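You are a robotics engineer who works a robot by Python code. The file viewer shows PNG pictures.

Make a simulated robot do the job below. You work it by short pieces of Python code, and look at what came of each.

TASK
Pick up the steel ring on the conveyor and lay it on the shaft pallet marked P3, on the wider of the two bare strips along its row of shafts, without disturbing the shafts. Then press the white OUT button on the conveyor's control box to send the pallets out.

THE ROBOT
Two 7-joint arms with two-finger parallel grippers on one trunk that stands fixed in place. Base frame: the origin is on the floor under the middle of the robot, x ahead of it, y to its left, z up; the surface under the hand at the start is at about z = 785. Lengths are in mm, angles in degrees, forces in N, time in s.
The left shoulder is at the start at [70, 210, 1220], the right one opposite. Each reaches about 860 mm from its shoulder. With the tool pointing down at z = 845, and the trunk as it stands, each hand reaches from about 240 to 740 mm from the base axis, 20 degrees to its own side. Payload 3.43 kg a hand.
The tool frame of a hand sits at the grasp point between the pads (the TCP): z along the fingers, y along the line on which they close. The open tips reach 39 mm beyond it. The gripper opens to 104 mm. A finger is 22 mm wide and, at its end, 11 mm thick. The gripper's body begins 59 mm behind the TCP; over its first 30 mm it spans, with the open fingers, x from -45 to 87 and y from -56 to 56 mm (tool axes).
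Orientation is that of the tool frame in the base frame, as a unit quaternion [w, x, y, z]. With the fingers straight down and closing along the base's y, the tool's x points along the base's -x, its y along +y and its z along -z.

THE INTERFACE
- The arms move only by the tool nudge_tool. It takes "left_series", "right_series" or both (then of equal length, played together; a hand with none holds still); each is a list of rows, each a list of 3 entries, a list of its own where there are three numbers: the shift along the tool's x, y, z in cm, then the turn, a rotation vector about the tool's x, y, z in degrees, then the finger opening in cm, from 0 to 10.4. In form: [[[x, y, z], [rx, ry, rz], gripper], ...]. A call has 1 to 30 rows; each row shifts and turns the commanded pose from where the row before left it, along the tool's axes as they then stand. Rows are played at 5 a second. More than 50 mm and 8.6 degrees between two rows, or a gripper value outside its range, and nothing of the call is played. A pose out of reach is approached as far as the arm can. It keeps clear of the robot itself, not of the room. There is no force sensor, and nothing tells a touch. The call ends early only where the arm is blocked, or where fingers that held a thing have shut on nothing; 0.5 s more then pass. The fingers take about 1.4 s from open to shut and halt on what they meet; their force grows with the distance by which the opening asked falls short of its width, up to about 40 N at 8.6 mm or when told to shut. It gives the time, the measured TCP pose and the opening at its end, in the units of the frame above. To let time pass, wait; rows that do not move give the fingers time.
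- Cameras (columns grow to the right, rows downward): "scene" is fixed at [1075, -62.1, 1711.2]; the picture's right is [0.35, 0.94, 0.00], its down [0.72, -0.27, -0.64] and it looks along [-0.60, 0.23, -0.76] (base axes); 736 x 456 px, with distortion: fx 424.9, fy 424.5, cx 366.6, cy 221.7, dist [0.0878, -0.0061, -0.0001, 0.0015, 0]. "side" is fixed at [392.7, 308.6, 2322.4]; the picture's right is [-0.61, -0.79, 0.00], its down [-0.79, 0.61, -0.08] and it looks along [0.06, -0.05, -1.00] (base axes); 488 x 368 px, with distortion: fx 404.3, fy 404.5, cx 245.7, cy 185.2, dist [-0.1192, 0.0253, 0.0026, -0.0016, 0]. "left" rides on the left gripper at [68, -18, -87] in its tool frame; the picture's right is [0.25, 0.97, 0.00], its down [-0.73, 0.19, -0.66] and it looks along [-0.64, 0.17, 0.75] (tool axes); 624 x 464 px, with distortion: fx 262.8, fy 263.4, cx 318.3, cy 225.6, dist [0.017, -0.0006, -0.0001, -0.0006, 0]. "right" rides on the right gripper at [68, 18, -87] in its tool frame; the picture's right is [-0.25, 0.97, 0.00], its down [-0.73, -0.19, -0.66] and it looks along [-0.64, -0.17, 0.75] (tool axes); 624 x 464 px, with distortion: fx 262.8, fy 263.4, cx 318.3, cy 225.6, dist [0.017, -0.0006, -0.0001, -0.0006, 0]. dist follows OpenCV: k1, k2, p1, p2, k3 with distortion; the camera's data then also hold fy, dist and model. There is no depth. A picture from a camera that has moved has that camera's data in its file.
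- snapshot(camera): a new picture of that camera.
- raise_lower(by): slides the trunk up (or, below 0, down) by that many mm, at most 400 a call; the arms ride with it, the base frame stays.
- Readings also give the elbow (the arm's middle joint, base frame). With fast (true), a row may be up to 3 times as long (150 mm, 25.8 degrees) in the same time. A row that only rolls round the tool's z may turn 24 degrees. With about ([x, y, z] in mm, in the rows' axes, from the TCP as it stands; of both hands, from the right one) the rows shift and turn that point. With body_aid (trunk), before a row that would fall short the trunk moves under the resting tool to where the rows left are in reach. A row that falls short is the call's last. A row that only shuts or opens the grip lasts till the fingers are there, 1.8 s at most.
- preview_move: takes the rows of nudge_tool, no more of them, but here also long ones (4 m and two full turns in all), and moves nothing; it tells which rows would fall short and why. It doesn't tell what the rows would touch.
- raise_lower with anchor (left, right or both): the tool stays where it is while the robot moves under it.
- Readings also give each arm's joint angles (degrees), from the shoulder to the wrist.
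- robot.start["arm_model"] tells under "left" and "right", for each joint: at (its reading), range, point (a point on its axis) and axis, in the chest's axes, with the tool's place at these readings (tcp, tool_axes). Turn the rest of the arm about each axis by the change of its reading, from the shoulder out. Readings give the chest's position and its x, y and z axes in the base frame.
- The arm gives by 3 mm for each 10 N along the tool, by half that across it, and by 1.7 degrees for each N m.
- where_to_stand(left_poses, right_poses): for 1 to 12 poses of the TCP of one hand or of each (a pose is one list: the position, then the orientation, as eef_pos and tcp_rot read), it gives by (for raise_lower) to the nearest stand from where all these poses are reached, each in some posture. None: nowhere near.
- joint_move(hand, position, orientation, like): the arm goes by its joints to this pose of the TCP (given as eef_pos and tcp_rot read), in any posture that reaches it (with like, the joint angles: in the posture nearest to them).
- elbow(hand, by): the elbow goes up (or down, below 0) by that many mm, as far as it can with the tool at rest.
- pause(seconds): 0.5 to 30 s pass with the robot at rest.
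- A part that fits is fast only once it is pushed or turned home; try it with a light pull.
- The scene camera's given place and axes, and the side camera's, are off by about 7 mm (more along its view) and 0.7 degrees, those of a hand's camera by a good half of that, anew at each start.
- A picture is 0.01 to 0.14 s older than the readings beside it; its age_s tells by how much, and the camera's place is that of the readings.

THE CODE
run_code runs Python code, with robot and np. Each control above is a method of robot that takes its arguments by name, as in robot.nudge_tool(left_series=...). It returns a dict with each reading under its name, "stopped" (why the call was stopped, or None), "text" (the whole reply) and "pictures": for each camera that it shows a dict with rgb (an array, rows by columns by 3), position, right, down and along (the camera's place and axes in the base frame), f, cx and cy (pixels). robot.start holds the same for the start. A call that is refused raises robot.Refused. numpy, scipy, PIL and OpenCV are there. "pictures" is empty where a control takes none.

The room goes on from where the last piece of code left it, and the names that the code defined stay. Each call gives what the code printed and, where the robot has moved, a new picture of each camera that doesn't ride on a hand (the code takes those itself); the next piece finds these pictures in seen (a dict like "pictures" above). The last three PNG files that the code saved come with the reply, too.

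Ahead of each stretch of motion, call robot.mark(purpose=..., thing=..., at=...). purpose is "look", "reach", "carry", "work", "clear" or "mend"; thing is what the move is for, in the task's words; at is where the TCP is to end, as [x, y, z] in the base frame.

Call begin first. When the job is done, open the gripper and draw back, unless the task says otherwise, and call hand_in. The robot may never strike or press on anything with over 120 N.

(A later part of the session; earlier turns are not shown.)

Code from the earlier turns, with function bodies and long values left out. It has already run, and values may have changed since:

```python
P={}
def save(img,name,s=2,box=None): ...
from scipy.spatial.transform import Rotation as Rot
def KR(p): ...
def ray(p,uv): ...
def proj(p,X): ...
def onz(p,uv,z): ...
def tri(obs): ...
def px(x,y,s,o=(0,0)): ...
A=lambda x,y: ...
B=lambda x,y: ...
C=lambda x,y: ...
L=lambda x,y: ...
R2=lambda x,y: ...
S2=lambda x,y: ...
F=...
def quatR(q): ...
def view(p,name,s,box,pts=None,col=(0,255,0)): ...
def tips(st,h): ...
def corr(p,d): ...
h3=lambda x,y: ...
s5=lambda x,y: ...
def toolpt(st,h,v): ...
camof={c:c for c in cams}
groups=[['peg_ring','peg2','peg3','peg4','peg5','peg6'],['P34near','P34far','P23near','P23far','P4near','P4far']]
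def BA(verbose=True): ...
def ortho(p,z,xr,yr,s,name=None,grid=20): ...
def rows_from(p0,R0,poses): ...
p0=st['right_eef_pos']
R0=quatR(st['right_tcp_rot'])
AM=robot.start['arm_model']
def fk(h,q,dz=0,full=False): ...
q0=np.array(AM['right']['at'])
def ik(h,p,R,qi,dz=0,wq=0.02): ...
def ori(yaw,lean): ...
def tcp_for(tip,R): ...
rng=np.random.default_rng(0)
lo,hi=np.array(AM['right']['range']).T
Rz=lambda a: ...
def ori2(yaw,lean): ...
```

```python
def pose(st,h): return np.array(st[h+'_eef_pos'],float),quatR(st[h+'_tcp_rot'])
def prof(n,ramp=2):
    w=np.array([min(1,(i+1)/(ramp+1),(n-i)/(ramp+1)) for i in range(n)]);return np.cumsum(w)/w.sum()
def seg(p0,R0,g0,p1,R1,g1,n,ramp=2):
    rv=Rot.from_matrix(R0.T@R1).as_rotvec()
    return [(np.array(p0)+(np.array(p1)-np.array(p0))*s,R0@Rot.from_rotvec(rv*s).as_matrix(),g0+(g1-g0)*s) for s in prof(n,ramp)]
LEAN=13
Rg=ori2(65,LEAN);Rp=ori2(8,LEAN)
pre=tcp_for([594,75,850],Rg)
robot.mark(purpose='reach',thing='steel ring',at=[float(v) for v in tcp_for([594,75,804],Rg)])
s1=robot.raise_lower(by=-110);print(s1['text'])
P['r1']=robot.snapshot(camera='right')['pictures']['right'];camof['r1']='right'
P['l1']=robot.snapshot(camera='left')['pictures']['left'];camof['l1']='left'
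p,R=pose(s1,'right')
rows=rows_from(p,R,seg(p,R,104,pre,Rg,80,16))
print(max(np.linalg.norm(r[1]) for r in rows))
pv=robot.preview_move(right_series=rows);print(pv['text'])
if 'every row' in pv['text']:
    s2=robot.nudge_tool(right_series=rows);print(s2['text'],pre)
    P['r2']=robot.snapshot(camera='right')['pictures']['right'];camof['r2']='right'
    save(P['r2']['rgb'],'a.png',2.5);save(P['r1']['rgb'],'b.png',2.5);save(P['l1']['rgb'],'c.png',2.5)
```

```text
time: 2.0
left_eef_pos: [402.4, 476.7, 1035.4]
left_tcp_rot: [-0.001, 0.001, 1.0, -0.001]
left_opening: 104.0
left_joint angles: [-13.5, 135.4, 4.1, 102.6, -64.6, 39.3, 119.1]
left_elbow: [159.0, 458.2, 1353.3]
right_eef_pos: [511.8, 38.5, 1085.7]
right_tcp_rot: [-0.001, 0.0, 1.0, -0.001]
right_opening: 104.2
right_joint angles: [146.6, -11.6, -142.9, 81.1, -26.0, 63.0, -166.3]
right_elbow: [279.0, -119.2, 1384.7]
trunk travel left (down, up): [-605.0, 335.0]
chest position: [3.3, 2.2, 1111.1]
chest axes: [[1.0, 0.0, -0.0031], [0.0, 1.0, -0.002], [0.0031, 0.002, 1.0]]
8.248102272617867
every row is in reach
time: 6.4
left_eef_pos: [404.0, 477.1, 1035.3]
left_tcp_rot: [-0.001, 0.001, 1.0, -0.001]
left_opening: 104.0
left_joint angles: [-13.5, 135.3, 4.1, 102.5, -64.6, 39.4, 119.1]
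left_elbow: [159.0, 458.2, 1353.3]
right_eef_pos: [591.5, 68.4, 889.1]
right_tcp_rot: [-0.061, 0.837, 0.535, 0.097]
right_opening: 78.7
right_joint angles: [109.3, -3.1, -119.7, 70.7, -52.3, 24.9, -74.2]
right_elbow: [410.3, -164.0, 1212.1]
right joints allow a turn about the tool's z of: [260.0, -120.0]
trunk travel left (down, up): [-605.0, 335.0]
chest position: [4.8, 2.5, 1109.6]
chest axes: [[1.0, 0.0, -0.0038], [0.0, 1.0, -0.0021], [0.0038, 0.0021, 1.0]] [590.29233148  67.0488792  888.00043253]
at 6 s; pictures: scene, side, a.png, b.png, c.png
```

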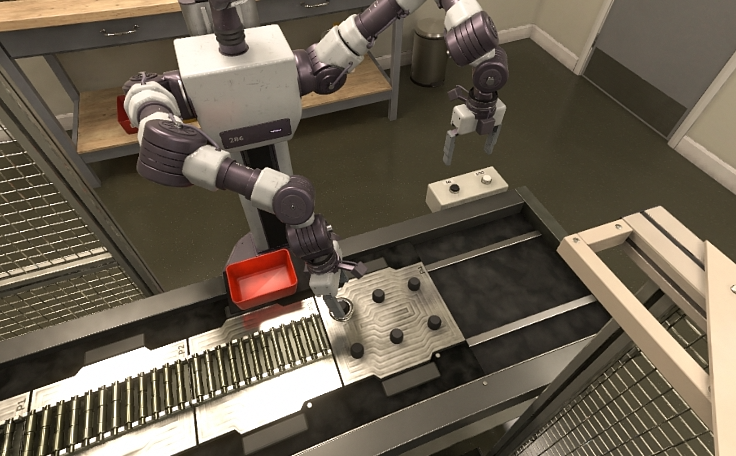

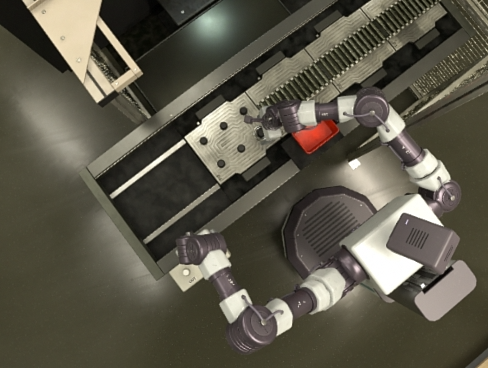

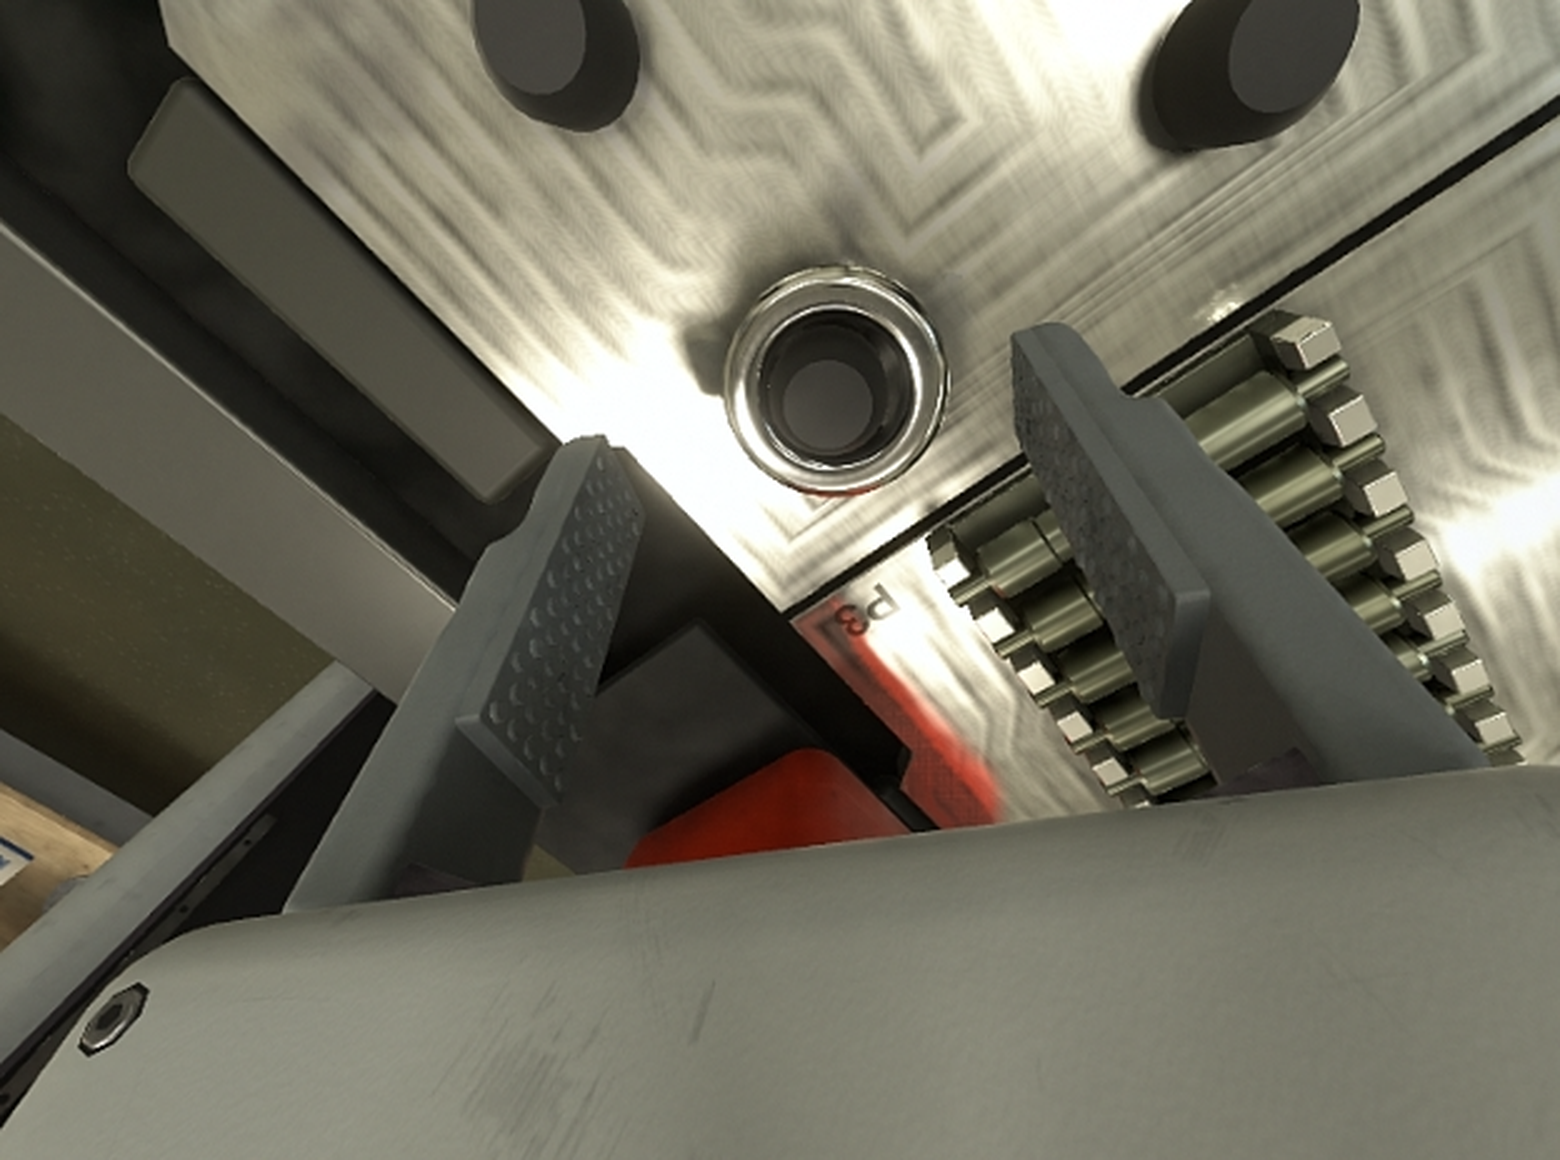

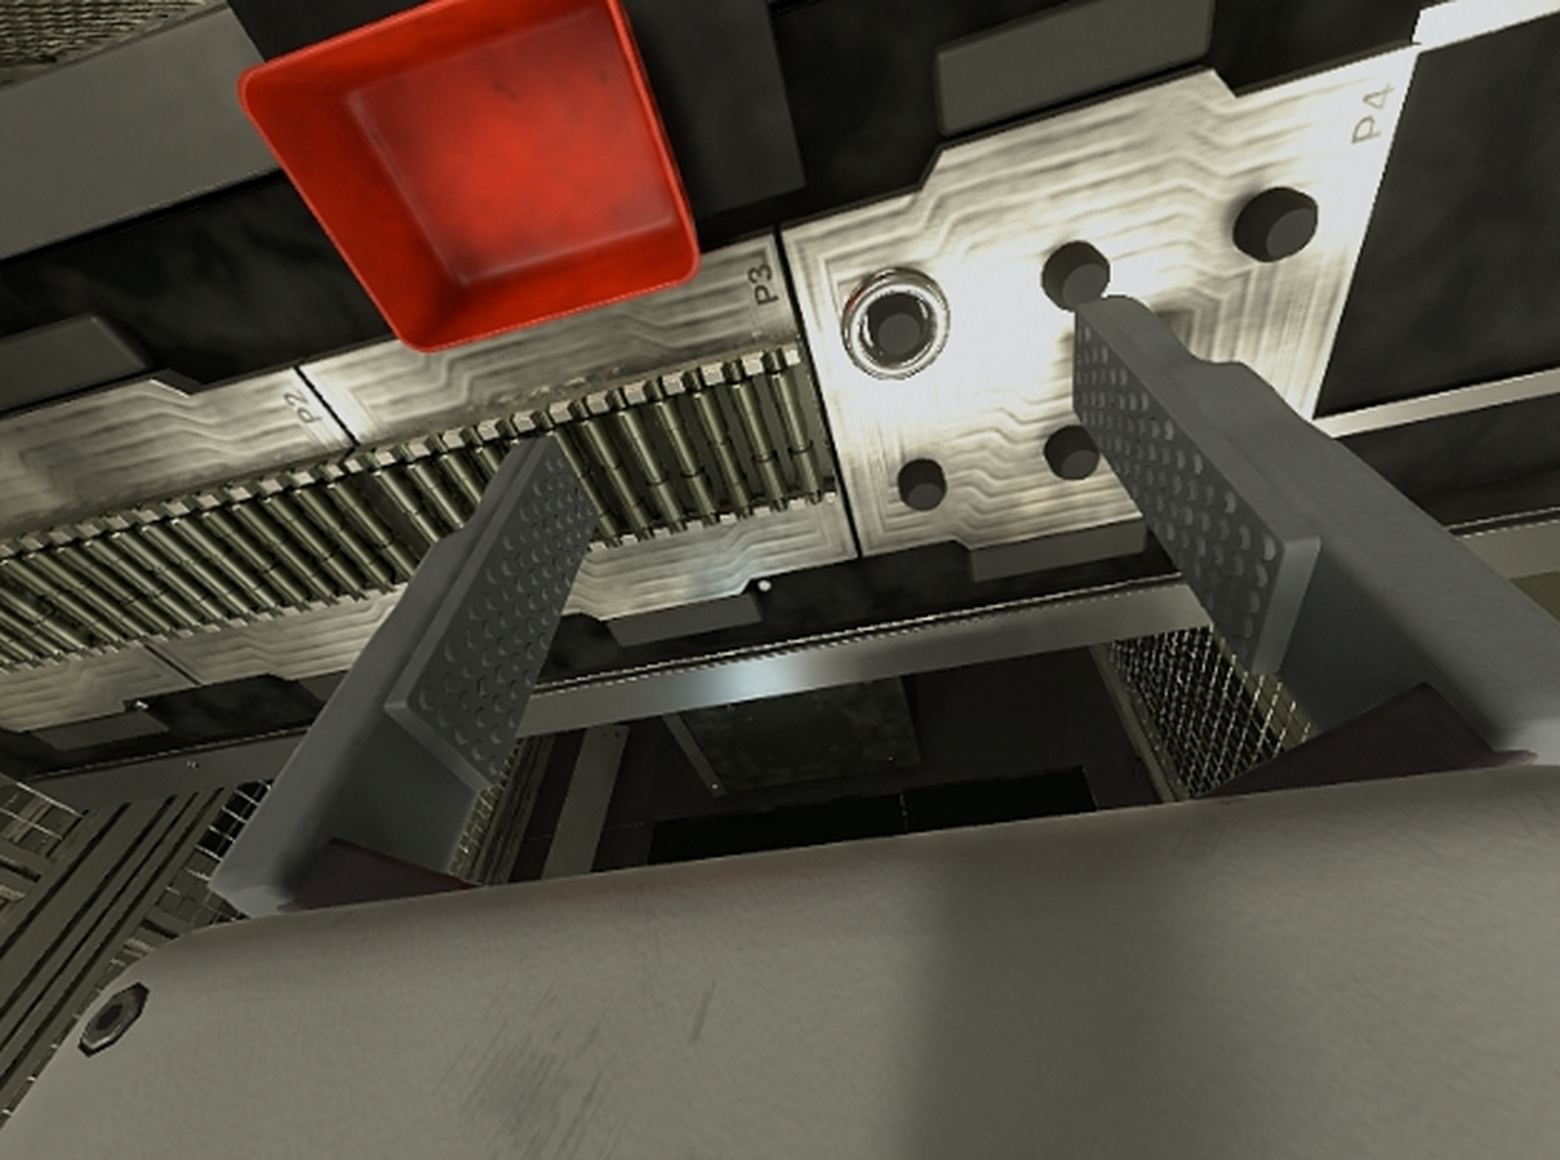

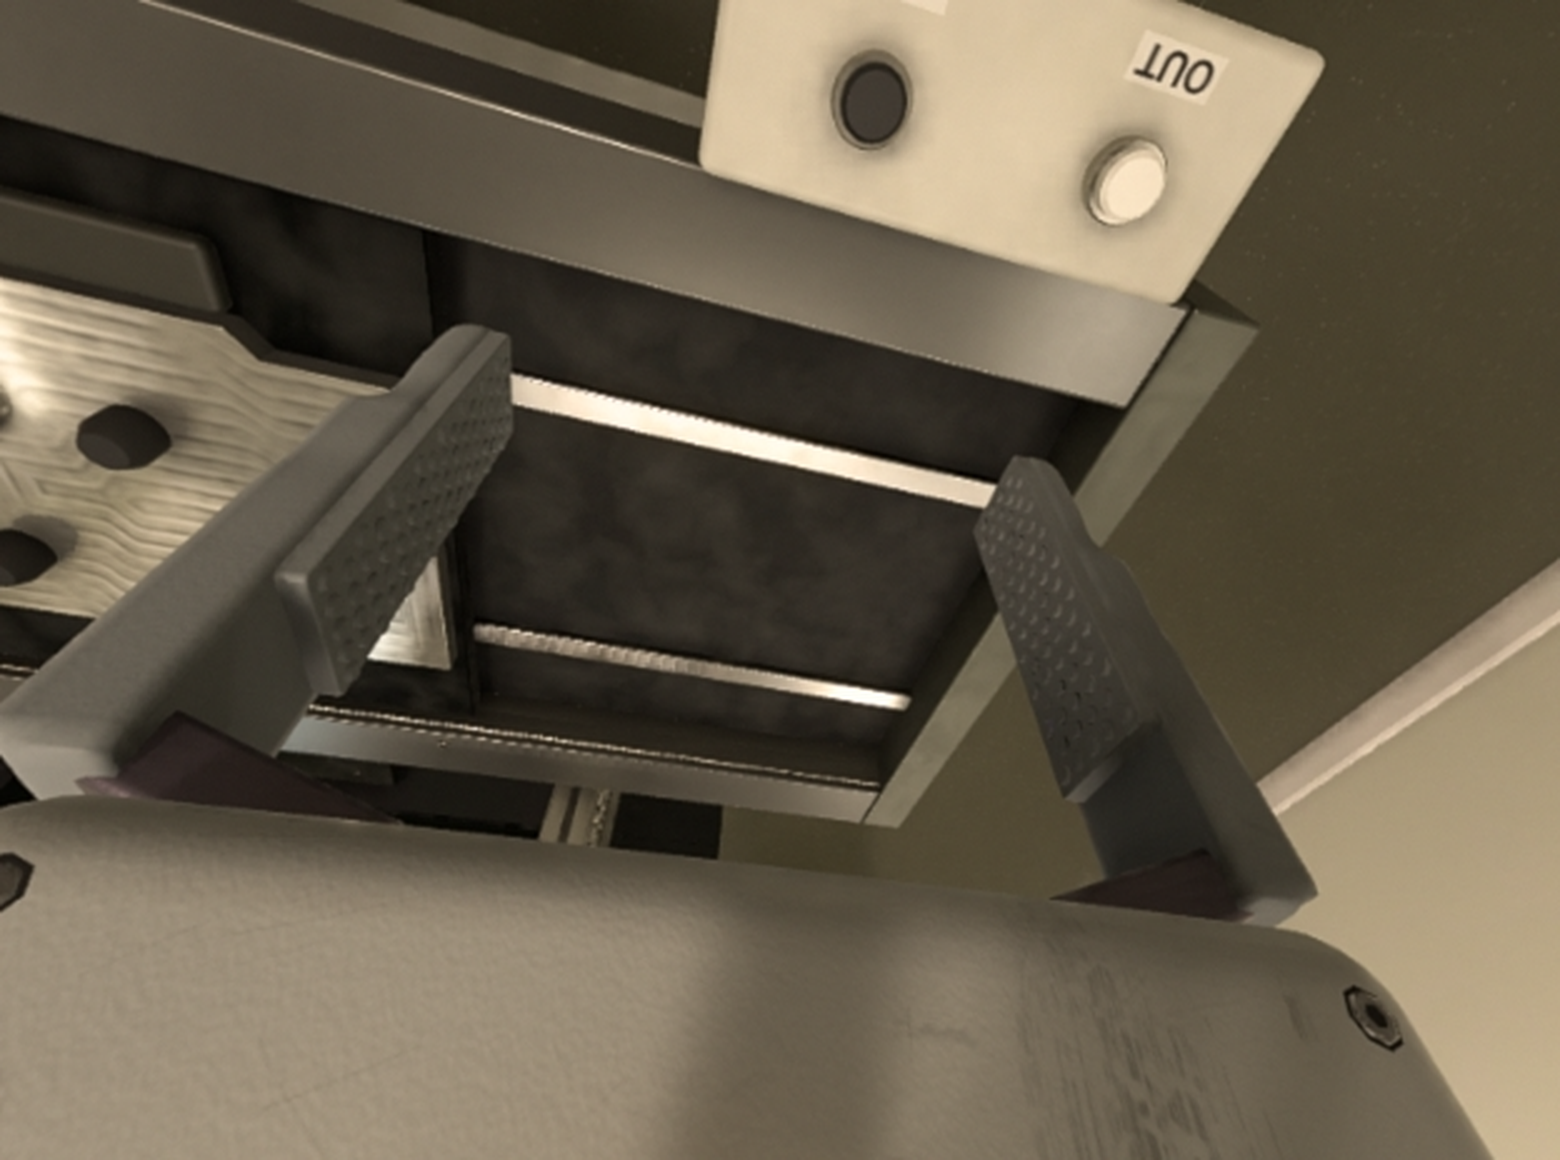

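```python
r2=lambda x,y:('r2',px(x,y,2.5)); r1=lambda x,y:('r1',px(x,y,2.5)); l1=lambda x,y:('l1',px(x,y,2.5))
F['peg_ring']+=[r2(828,405),r1(898,334)]
F['peg2']+=[r2(531,27),r1(1084,287),l1(108,447)]
F['peg3']+=[r1(1291,233)]
F['peg4']+=[r2(1293,37),r1(924,496)]
F['P34near']+=[r2(787,618),r1(777,229)]
F['P34far']+=[r1(859,557)]
F['P23near']+=[r1(297,366)]
F['P4near']+=[r1(1417,46)]
F['dotP3']+=[r1(764,586)]
F['P4far']+=[l1(449,668)]
F['out']+=[l1(1133,183)]
F['in']+=[l1(874,103)]
F['P4n1']=[r2(625,448),r1(921,190),B(1143,299),A(858,290)]
F['P4n2']=[r2(170,46),r1(1214,69),R2(897,41),A(1097,184),l1(222,326)]
groups[1]+=['P4n1','P4n2']
D,Q,XX=BA()
ortho(Q['r2'],XX['P34near'][2],(510,730),(-20,200),5,'a.png',10)
view(Q['r2'],'b.png',9,(275,90,395,210))
view(Q['r1'],'c.png',14,(325,95,395,165))
```

```text
scene [  9.47 -10.05   2.11   0.53  -0.3   -0.25]
side [ 1.87  0.23  9.81  0.22 -0.27  0.11]
left [ 6.25 -4.05  1.47 -0.09  0.32  0.  ]
right [-1.04  0.09  6.61 -0.11  0.48  0.06]
[ 10.38681678 -29.33434946  38.47416902] 43.99607529251202
peg_ring [594.7  68.5 820.2] [0.3 0.3 1.2] [(-0.2, 0.1), (0.1, 0.3), (0.4, 0.4), (0.1, -0.0), (0.2, -0.5)]
peg2 [594.6 163.6 819.5] [0.4 0.5 1.1] [(-0.1, 0.1), (0.2, -0.5), (0.2, 0.1), (-1.3, -0.2), (0.3, -0.6), (0.1, -1.0), (-0.6, -0.0)]
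peg3 [595.6 258.1 820. ] [0.7 0.8 1.2] [(0.1, 0.0), (-0.4, -0.2), (-0.0, -0.1), (0.2, 0.1)]
peg4 [704.2  68.5 820.2] [0.6 0.4 1.2] [(-0.2, 0.5), (0.3, 0.2), (0.0, -0.2), (0.2, 0.7), (-0.1, 0.2), (0.6, 0.4)]
peg5 [704.3 163.4 820. ] [0.9 0.9 1.2] [(-0.3, 0.1), (0.2, -0.1), (-0.1, -0.1)]
peg6 [704.1 257.9 820. ] [1.2 1.2 1.3] [(-0.0, 0.1), (0.0, 0.2)]
dotP3 [772.1 -60.6 798.3] [1.  0.8 1.7] [(0.0, 0.1), (-0.1, -0.0), (0.0, 0.3), (0.1, 0.1)]
dotP4 [774.  231.7 800.6] [1.3 1.5 3.7] [(0.1, 0.0), (0.1, -0.0)]
P34near [535.3  17.5 798. ] [0.6 0.5 1.1] [(-0.1, 0.1), (-0.6, 0.4), (-1.3, 0.0), (0.1, 0.4)]
P34far [762.   15.5 799. ] [0.9 0.8 1.3] [(-0.4, 0.1), (-0.4, 0.1), (-0.1, 0.3), (1.0, -1.7), (0.2, 0.4)]
P23near [ 534.7 -276.1  798.3] [0.9 1.1 1.2] [(0.4, 0.1), (0.2, 0.4), (-0.2, -0.0), (-0.6, -0.3)]
P23far [ 762.1 -277.9  798.3] [1.5 1.3 1.2] [(-0.1, -0.2), (-0.3, -0.3)]
P4near [537.9 305.8 798.5] [0.7 0.9 1.2] [(-0.0, 0.3), (-1.0, -0.2), (-0.3, -0.1), (0.4, 0.1)]
P4far [763.1 306.6 798.3] [1.1 0.9 1.1] [(-0.1, -0.2), (0.1, -0.4), (0.3, 0.2), (-0.1, -0.1)]
out [354.3 602.4 827.2] [0.9 1.5 3.1] [(-0.0, 0.1), (-0.4, 0.4), (0.3, -0.2)]
in [354.7 496.9 829.5] [0.7 0.7 2.8] [(0.0, -0.1), (0.0, 0.7), (-0.0, -0.4)]
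P4n1 [536.   91.5 798.3] [0.4 0.4 1.1] [(0.0, -0.0), (0.0, -0.1), (-0.7, 0.2), (1.1, -0.7)]
P4n2 [522.5 223.1 798.5] [0.5 0.5 0.9] [(0.1, -0.1), (0.3, -0.5), (-0.5, -0.0), (0.0, 0.3), (-0.1, 0.1)]
at 6 s; pictures: a.png, b.png, c.png
```

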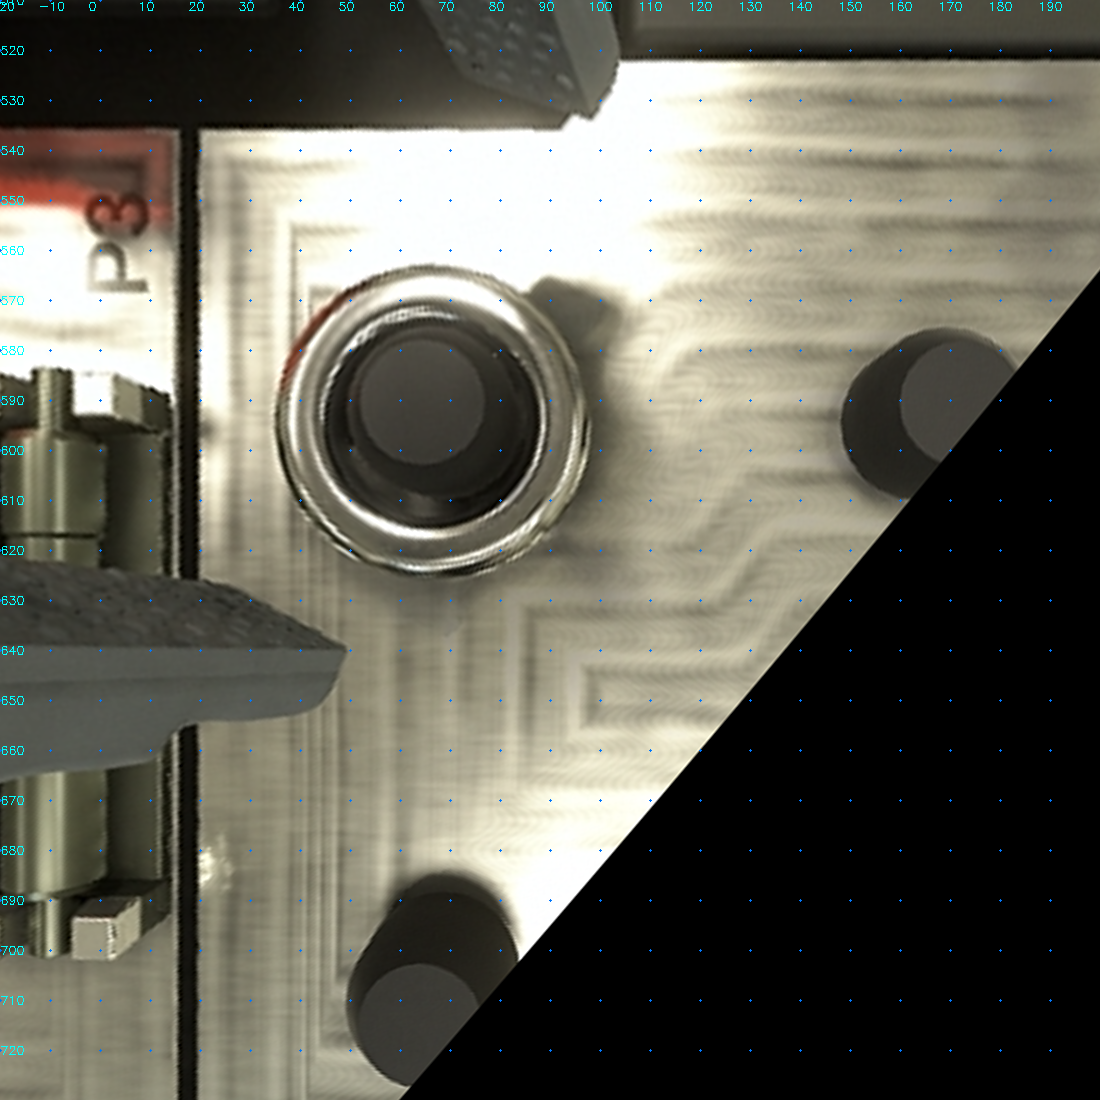

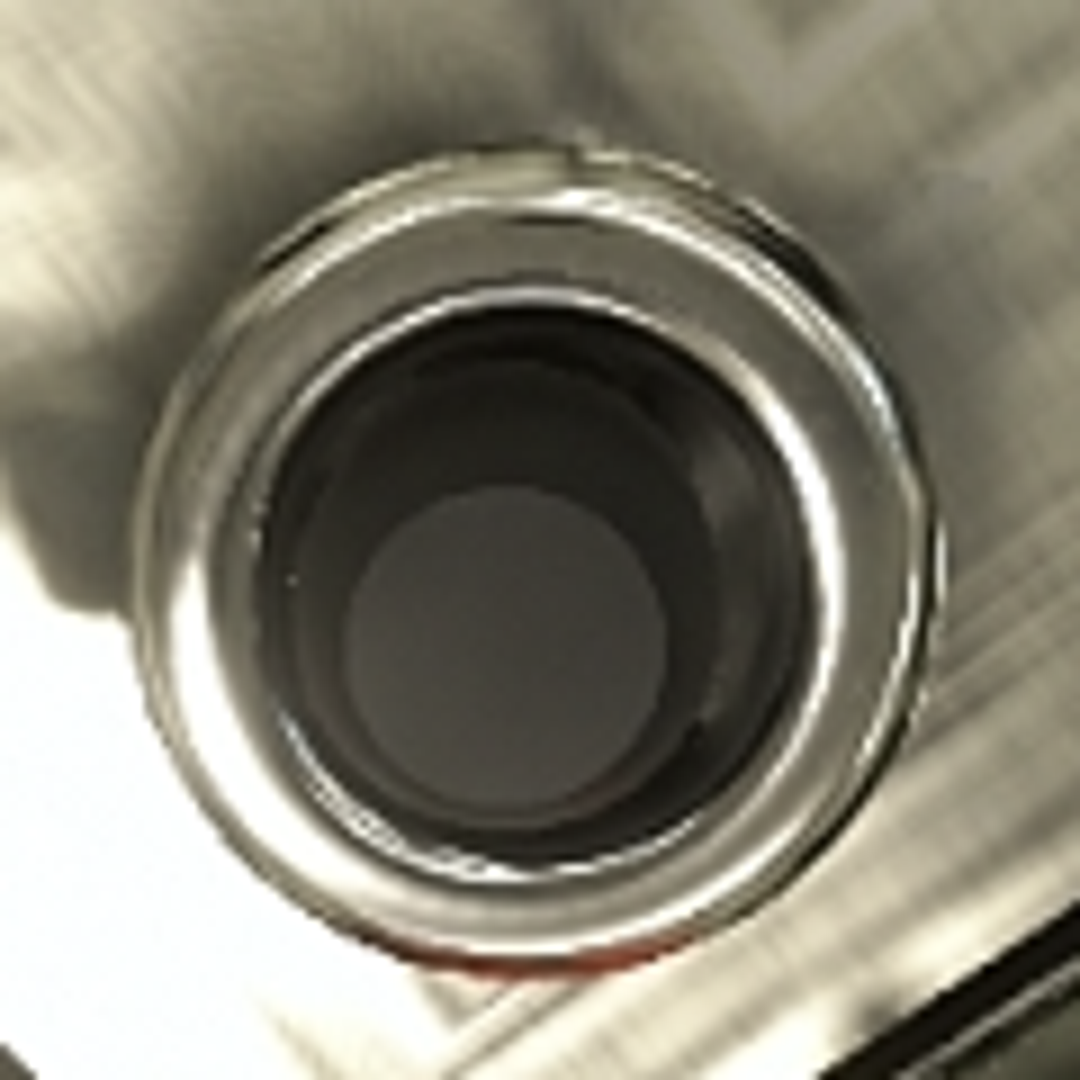

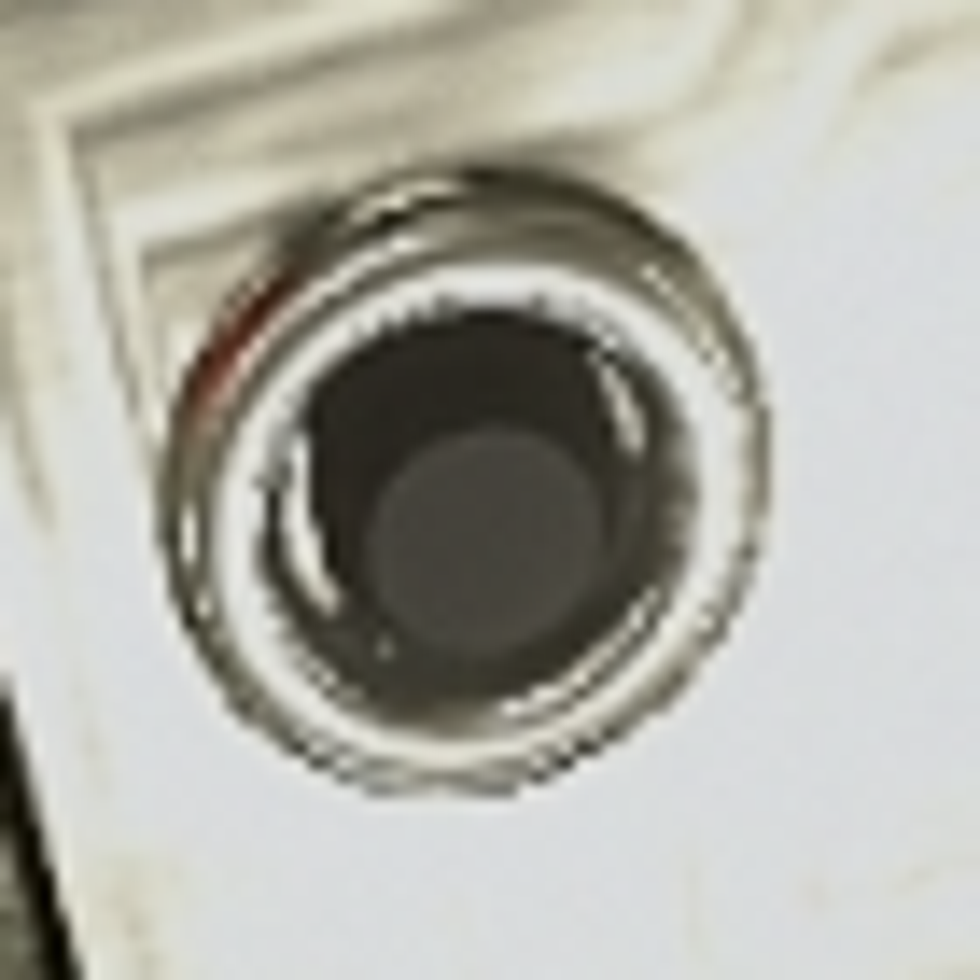

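```python
g=tcp_for([596,70.5,803],Rg)
robot.mark(purpose='reach',thing='steel ring',at=[float(v) for v in g])
p,R=pose(s2,'right')
s3=robot.nudge_tool(right_series=rows_from(p,R,seg(p,R,80,g,Rg,80,6)));print(s3['text'],g)
print(tips(s3,'right').round(1))
def snap(h,name):
    P[name]=robot.snapshot(camera=h)['pictures'][h];camof[name]=h;Q[name]=corr(P[name],D[h]);return Q[name]
snap('right','r3')
th=np.linspace(0,2*np.pi,36,endpoint=False)
def circ(c,r): return np.c_[c[0]+r*np.cos(th),c[1]+r*np.sin(th),np.full(len(th),c[2])]
view(Q['r3'],'a.png',4,(170,60,500,340),circ([595,68.5,806],29.5))
```

```text
time: 8.0
left_eef_pos: [404.0, 477.1, 1035.3]
left_tcp_rot: [-0.001, 0.001, 1.0, -0.001]
left_opening: 104.0
left_joint angles: [-13.5, 135.3, 4.1, 102.6, -64.6, 39.3, 119.1]
left_elbow: [159.0, 458.2, 1353.3]
right_eef_pos: [591.8, 61.7, 839.7]
right_tcp_rot: [-0.06, 0.838, 0.534, 0.095]
right_opening: 78.7
right_joint angles: [104.2, -2.7, -121.6, 70.4, -49.8, 20.9, -75.1]
right_elbow: [415.9, -166.3, 1183.2]
right joints allow a turn about the tool's z of: [270.0, -110.0]
trunk travel left (down, up): [-605.0, 335.0]
chest position: [4.9, 2.5, 1109.6]
chest axes: [[1.0, 0.0, -0.0039], [0.0, 1.0, -0.0021], [0.0039, 0.0021, 1.0]] [592.29233148  62.5488792  841.00043253]
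[[555.3  76.5 799.2]
 [545.3  81.1 799.2]
 [564.4  95.9 804.1]
 [554.4 100.6 804.1]
 [626.6  43.2 799.3]
 [636.6  38.6 799.3]
 [635.7  62.7 804.2]
 [645.7  58.  804.2]]
at 8 s; pictures: scene, side, a.png
```

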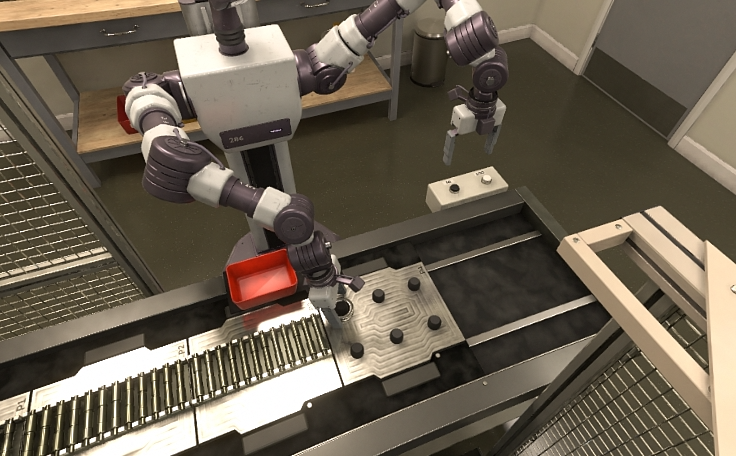

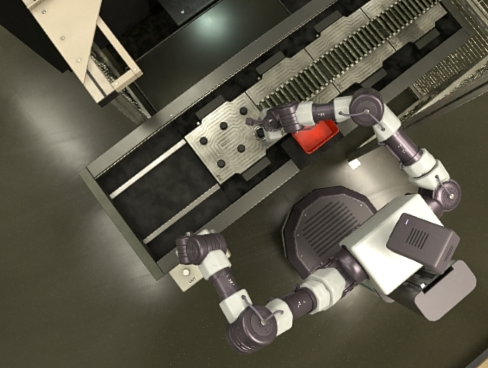

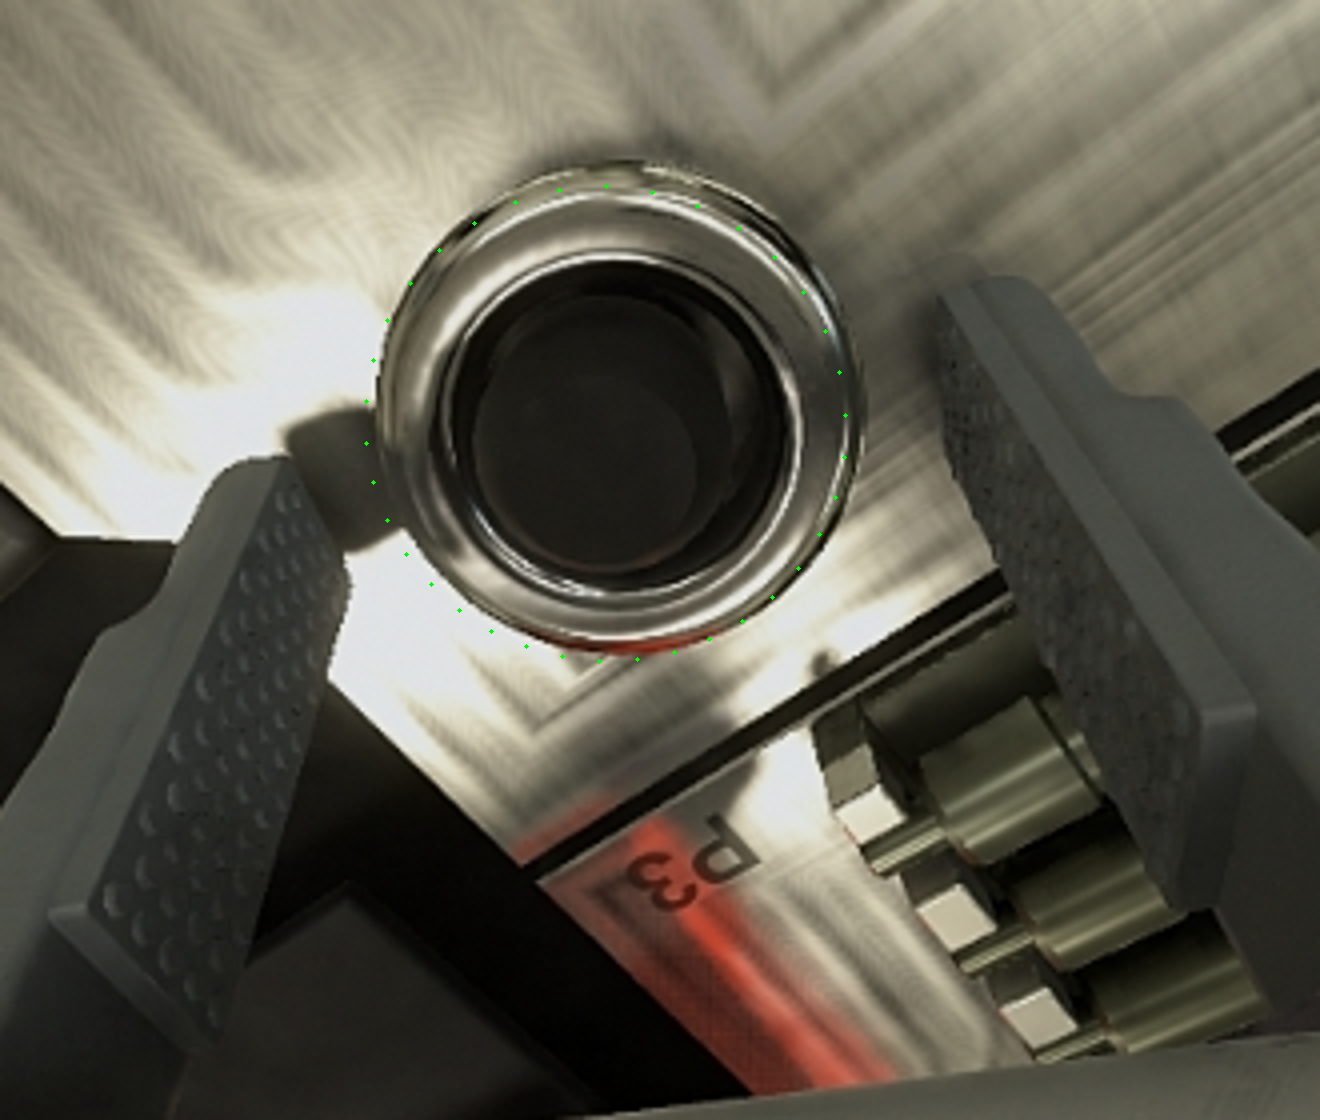

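```python
s4=robot.nudge_tool(right_series=[[[0,0,0],[0,0,0],5.0]]);print(s4['text'])
snap('right','r4')
view(Q['r4'],'a.png',4,(170,60,500,340),circ([595,68.5,806],29.5))
```

```text
time: 9.0
left_eef_pos: [403.5, 477.1, 1035.4]
left_tcp_rot: [-0.001, 0.001, 1.0, -0.001]
left_opening: 104.0
left_joint angles: [-13.6, 135.3, 4.1, 102.5, -64.6, 39.3, 119.1]
left_elbow: [159.1, 459.9, 1350.1]
right_eef_pos: [590.4, 60.6, 843.2]
right_tcp_rot: [-0.061, 0.838, 0.534, 0.096]
right_opening: 50.6
right_joint angles: [104.5, -2.7, -121.4, 70.3, -50.0, 21.3, -75.1]
right_elbow: [416.1, -166.3, 1184.0]
right joints allow a turn about the tool's z of: [270.0, -110.0]
trunk travel left (down, up): [-605.0, 335.0]
chest position: [3.4, 1.7, 1110.7]
chest axes: [[1.0, -0.0001, -0.003], [0.0001, 1.0, -0.0019], [0.003, 0.0019, 1.0]]
at 9 s; pictures: scene, side, a.png
```

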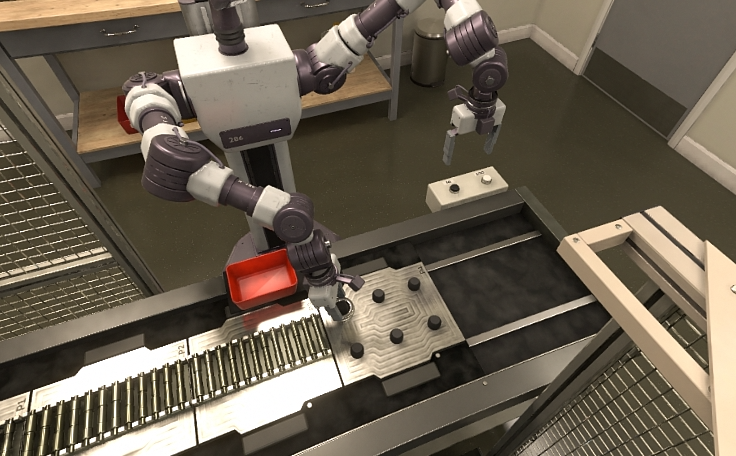

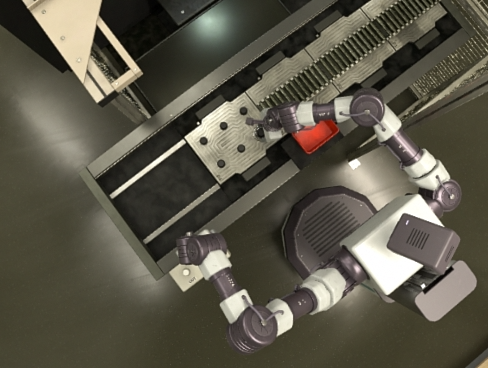

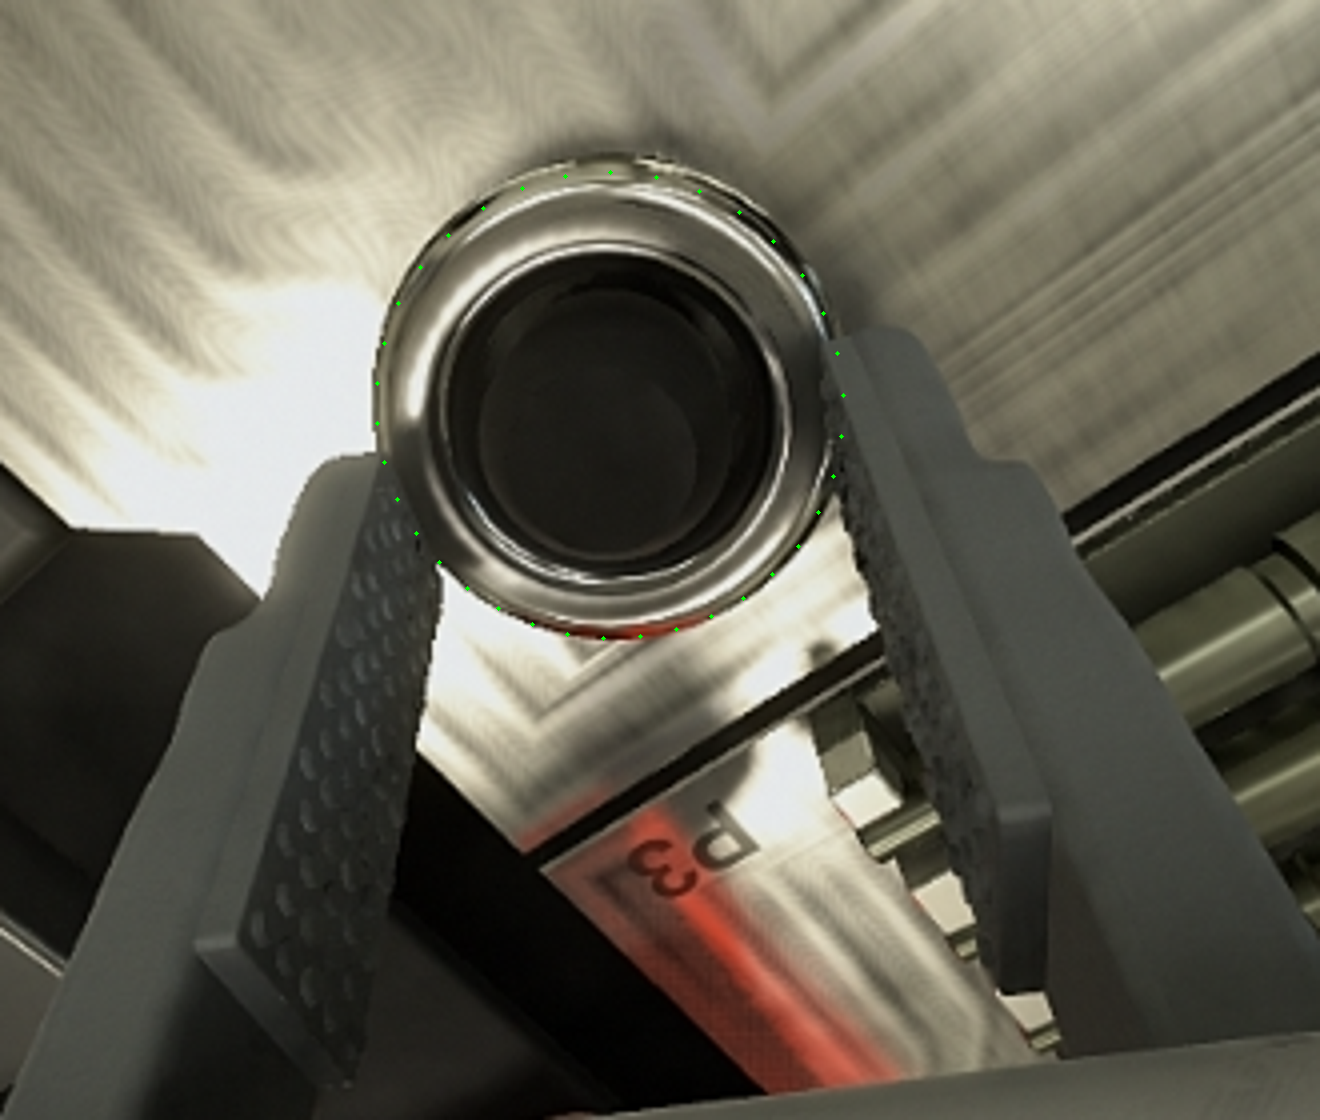

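```python
def totool(s,h,X):
    p,R=pose(s,h);return R.T@(X-p)
def ontoolz(q,s,h,uv,z):
    o,d=ray(q,uv);p,R=pose(s,h);o=R.T@(o-p);d=R.T@d;return o+d*(z-o[2])/d[2]
v4=lambda x,y:px(x,y,4,(170,60))
for n,s,pts in (('r3',s3,[(289,456,38.5),(351,582,38.5),(937,295,38.5),(88,915,-29.3),(1200,716,-29.3)]),('r4',s4,[(385,455,38.5),(443,570,38.5),(826,343,38.5),(238,944,-29.3),(998,818,-29.3)])):
    print(n,[ontoolz(Q[n],s,'right',v4(x,y),z).round(1) for x,y,z in pts])
# motion of camera between r3 and r4 from pallet features
for a,b in (((521,866),(525,855)),((538,882),(542,870)),((58,536),(71,528)),((347,880),(354,868)),((535,733),(539,719))):
    print(onz(Q['r3'],v4(*a),798.3).round(1),onz(Q['r4'],v4(*b),798.3).round(1))
view(Q['r4'],'a.png',9,(235,85,405,235))
view(Q['r3'],'b.png',9,(235,85,405,235))
view(corr(seen['scene'],D['scene']),'c.png',14,(300,270,375,335),tips(s4,'right'))
```

```text
r3 [array([  6.9, -39.7,  38.5]), array([-13.7, -40.1,  38.5]), array([ 7.1, 41.6, 38.5]), array([  3.6, -42.3, -29.3]), array([  4.8,  43. , -29.3])]
r4 [array([  4.1, -27.9,  38.5]), array([-15. , -27. ,  38.5]), array([ 4.8, 29.1, 38.5]), array([ -3.7, -33.1, -29.3]), array([ -3.1,  30.4, -29.3])]
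[539.   21.5 798.3] [537.1  19.7 798.3]
[539.   17.3 798.3] [537.3  15.6 798.3]
[525.  104.8 798.3] [523.1 104.1 798.3]
[513.5  36.6 798.3] [511.6  35.1 798.3]
[557.5  39.3 798.3] [556.4  38.4 798.3]
at 9 s; pictures: a.png, b.png, c.png
```

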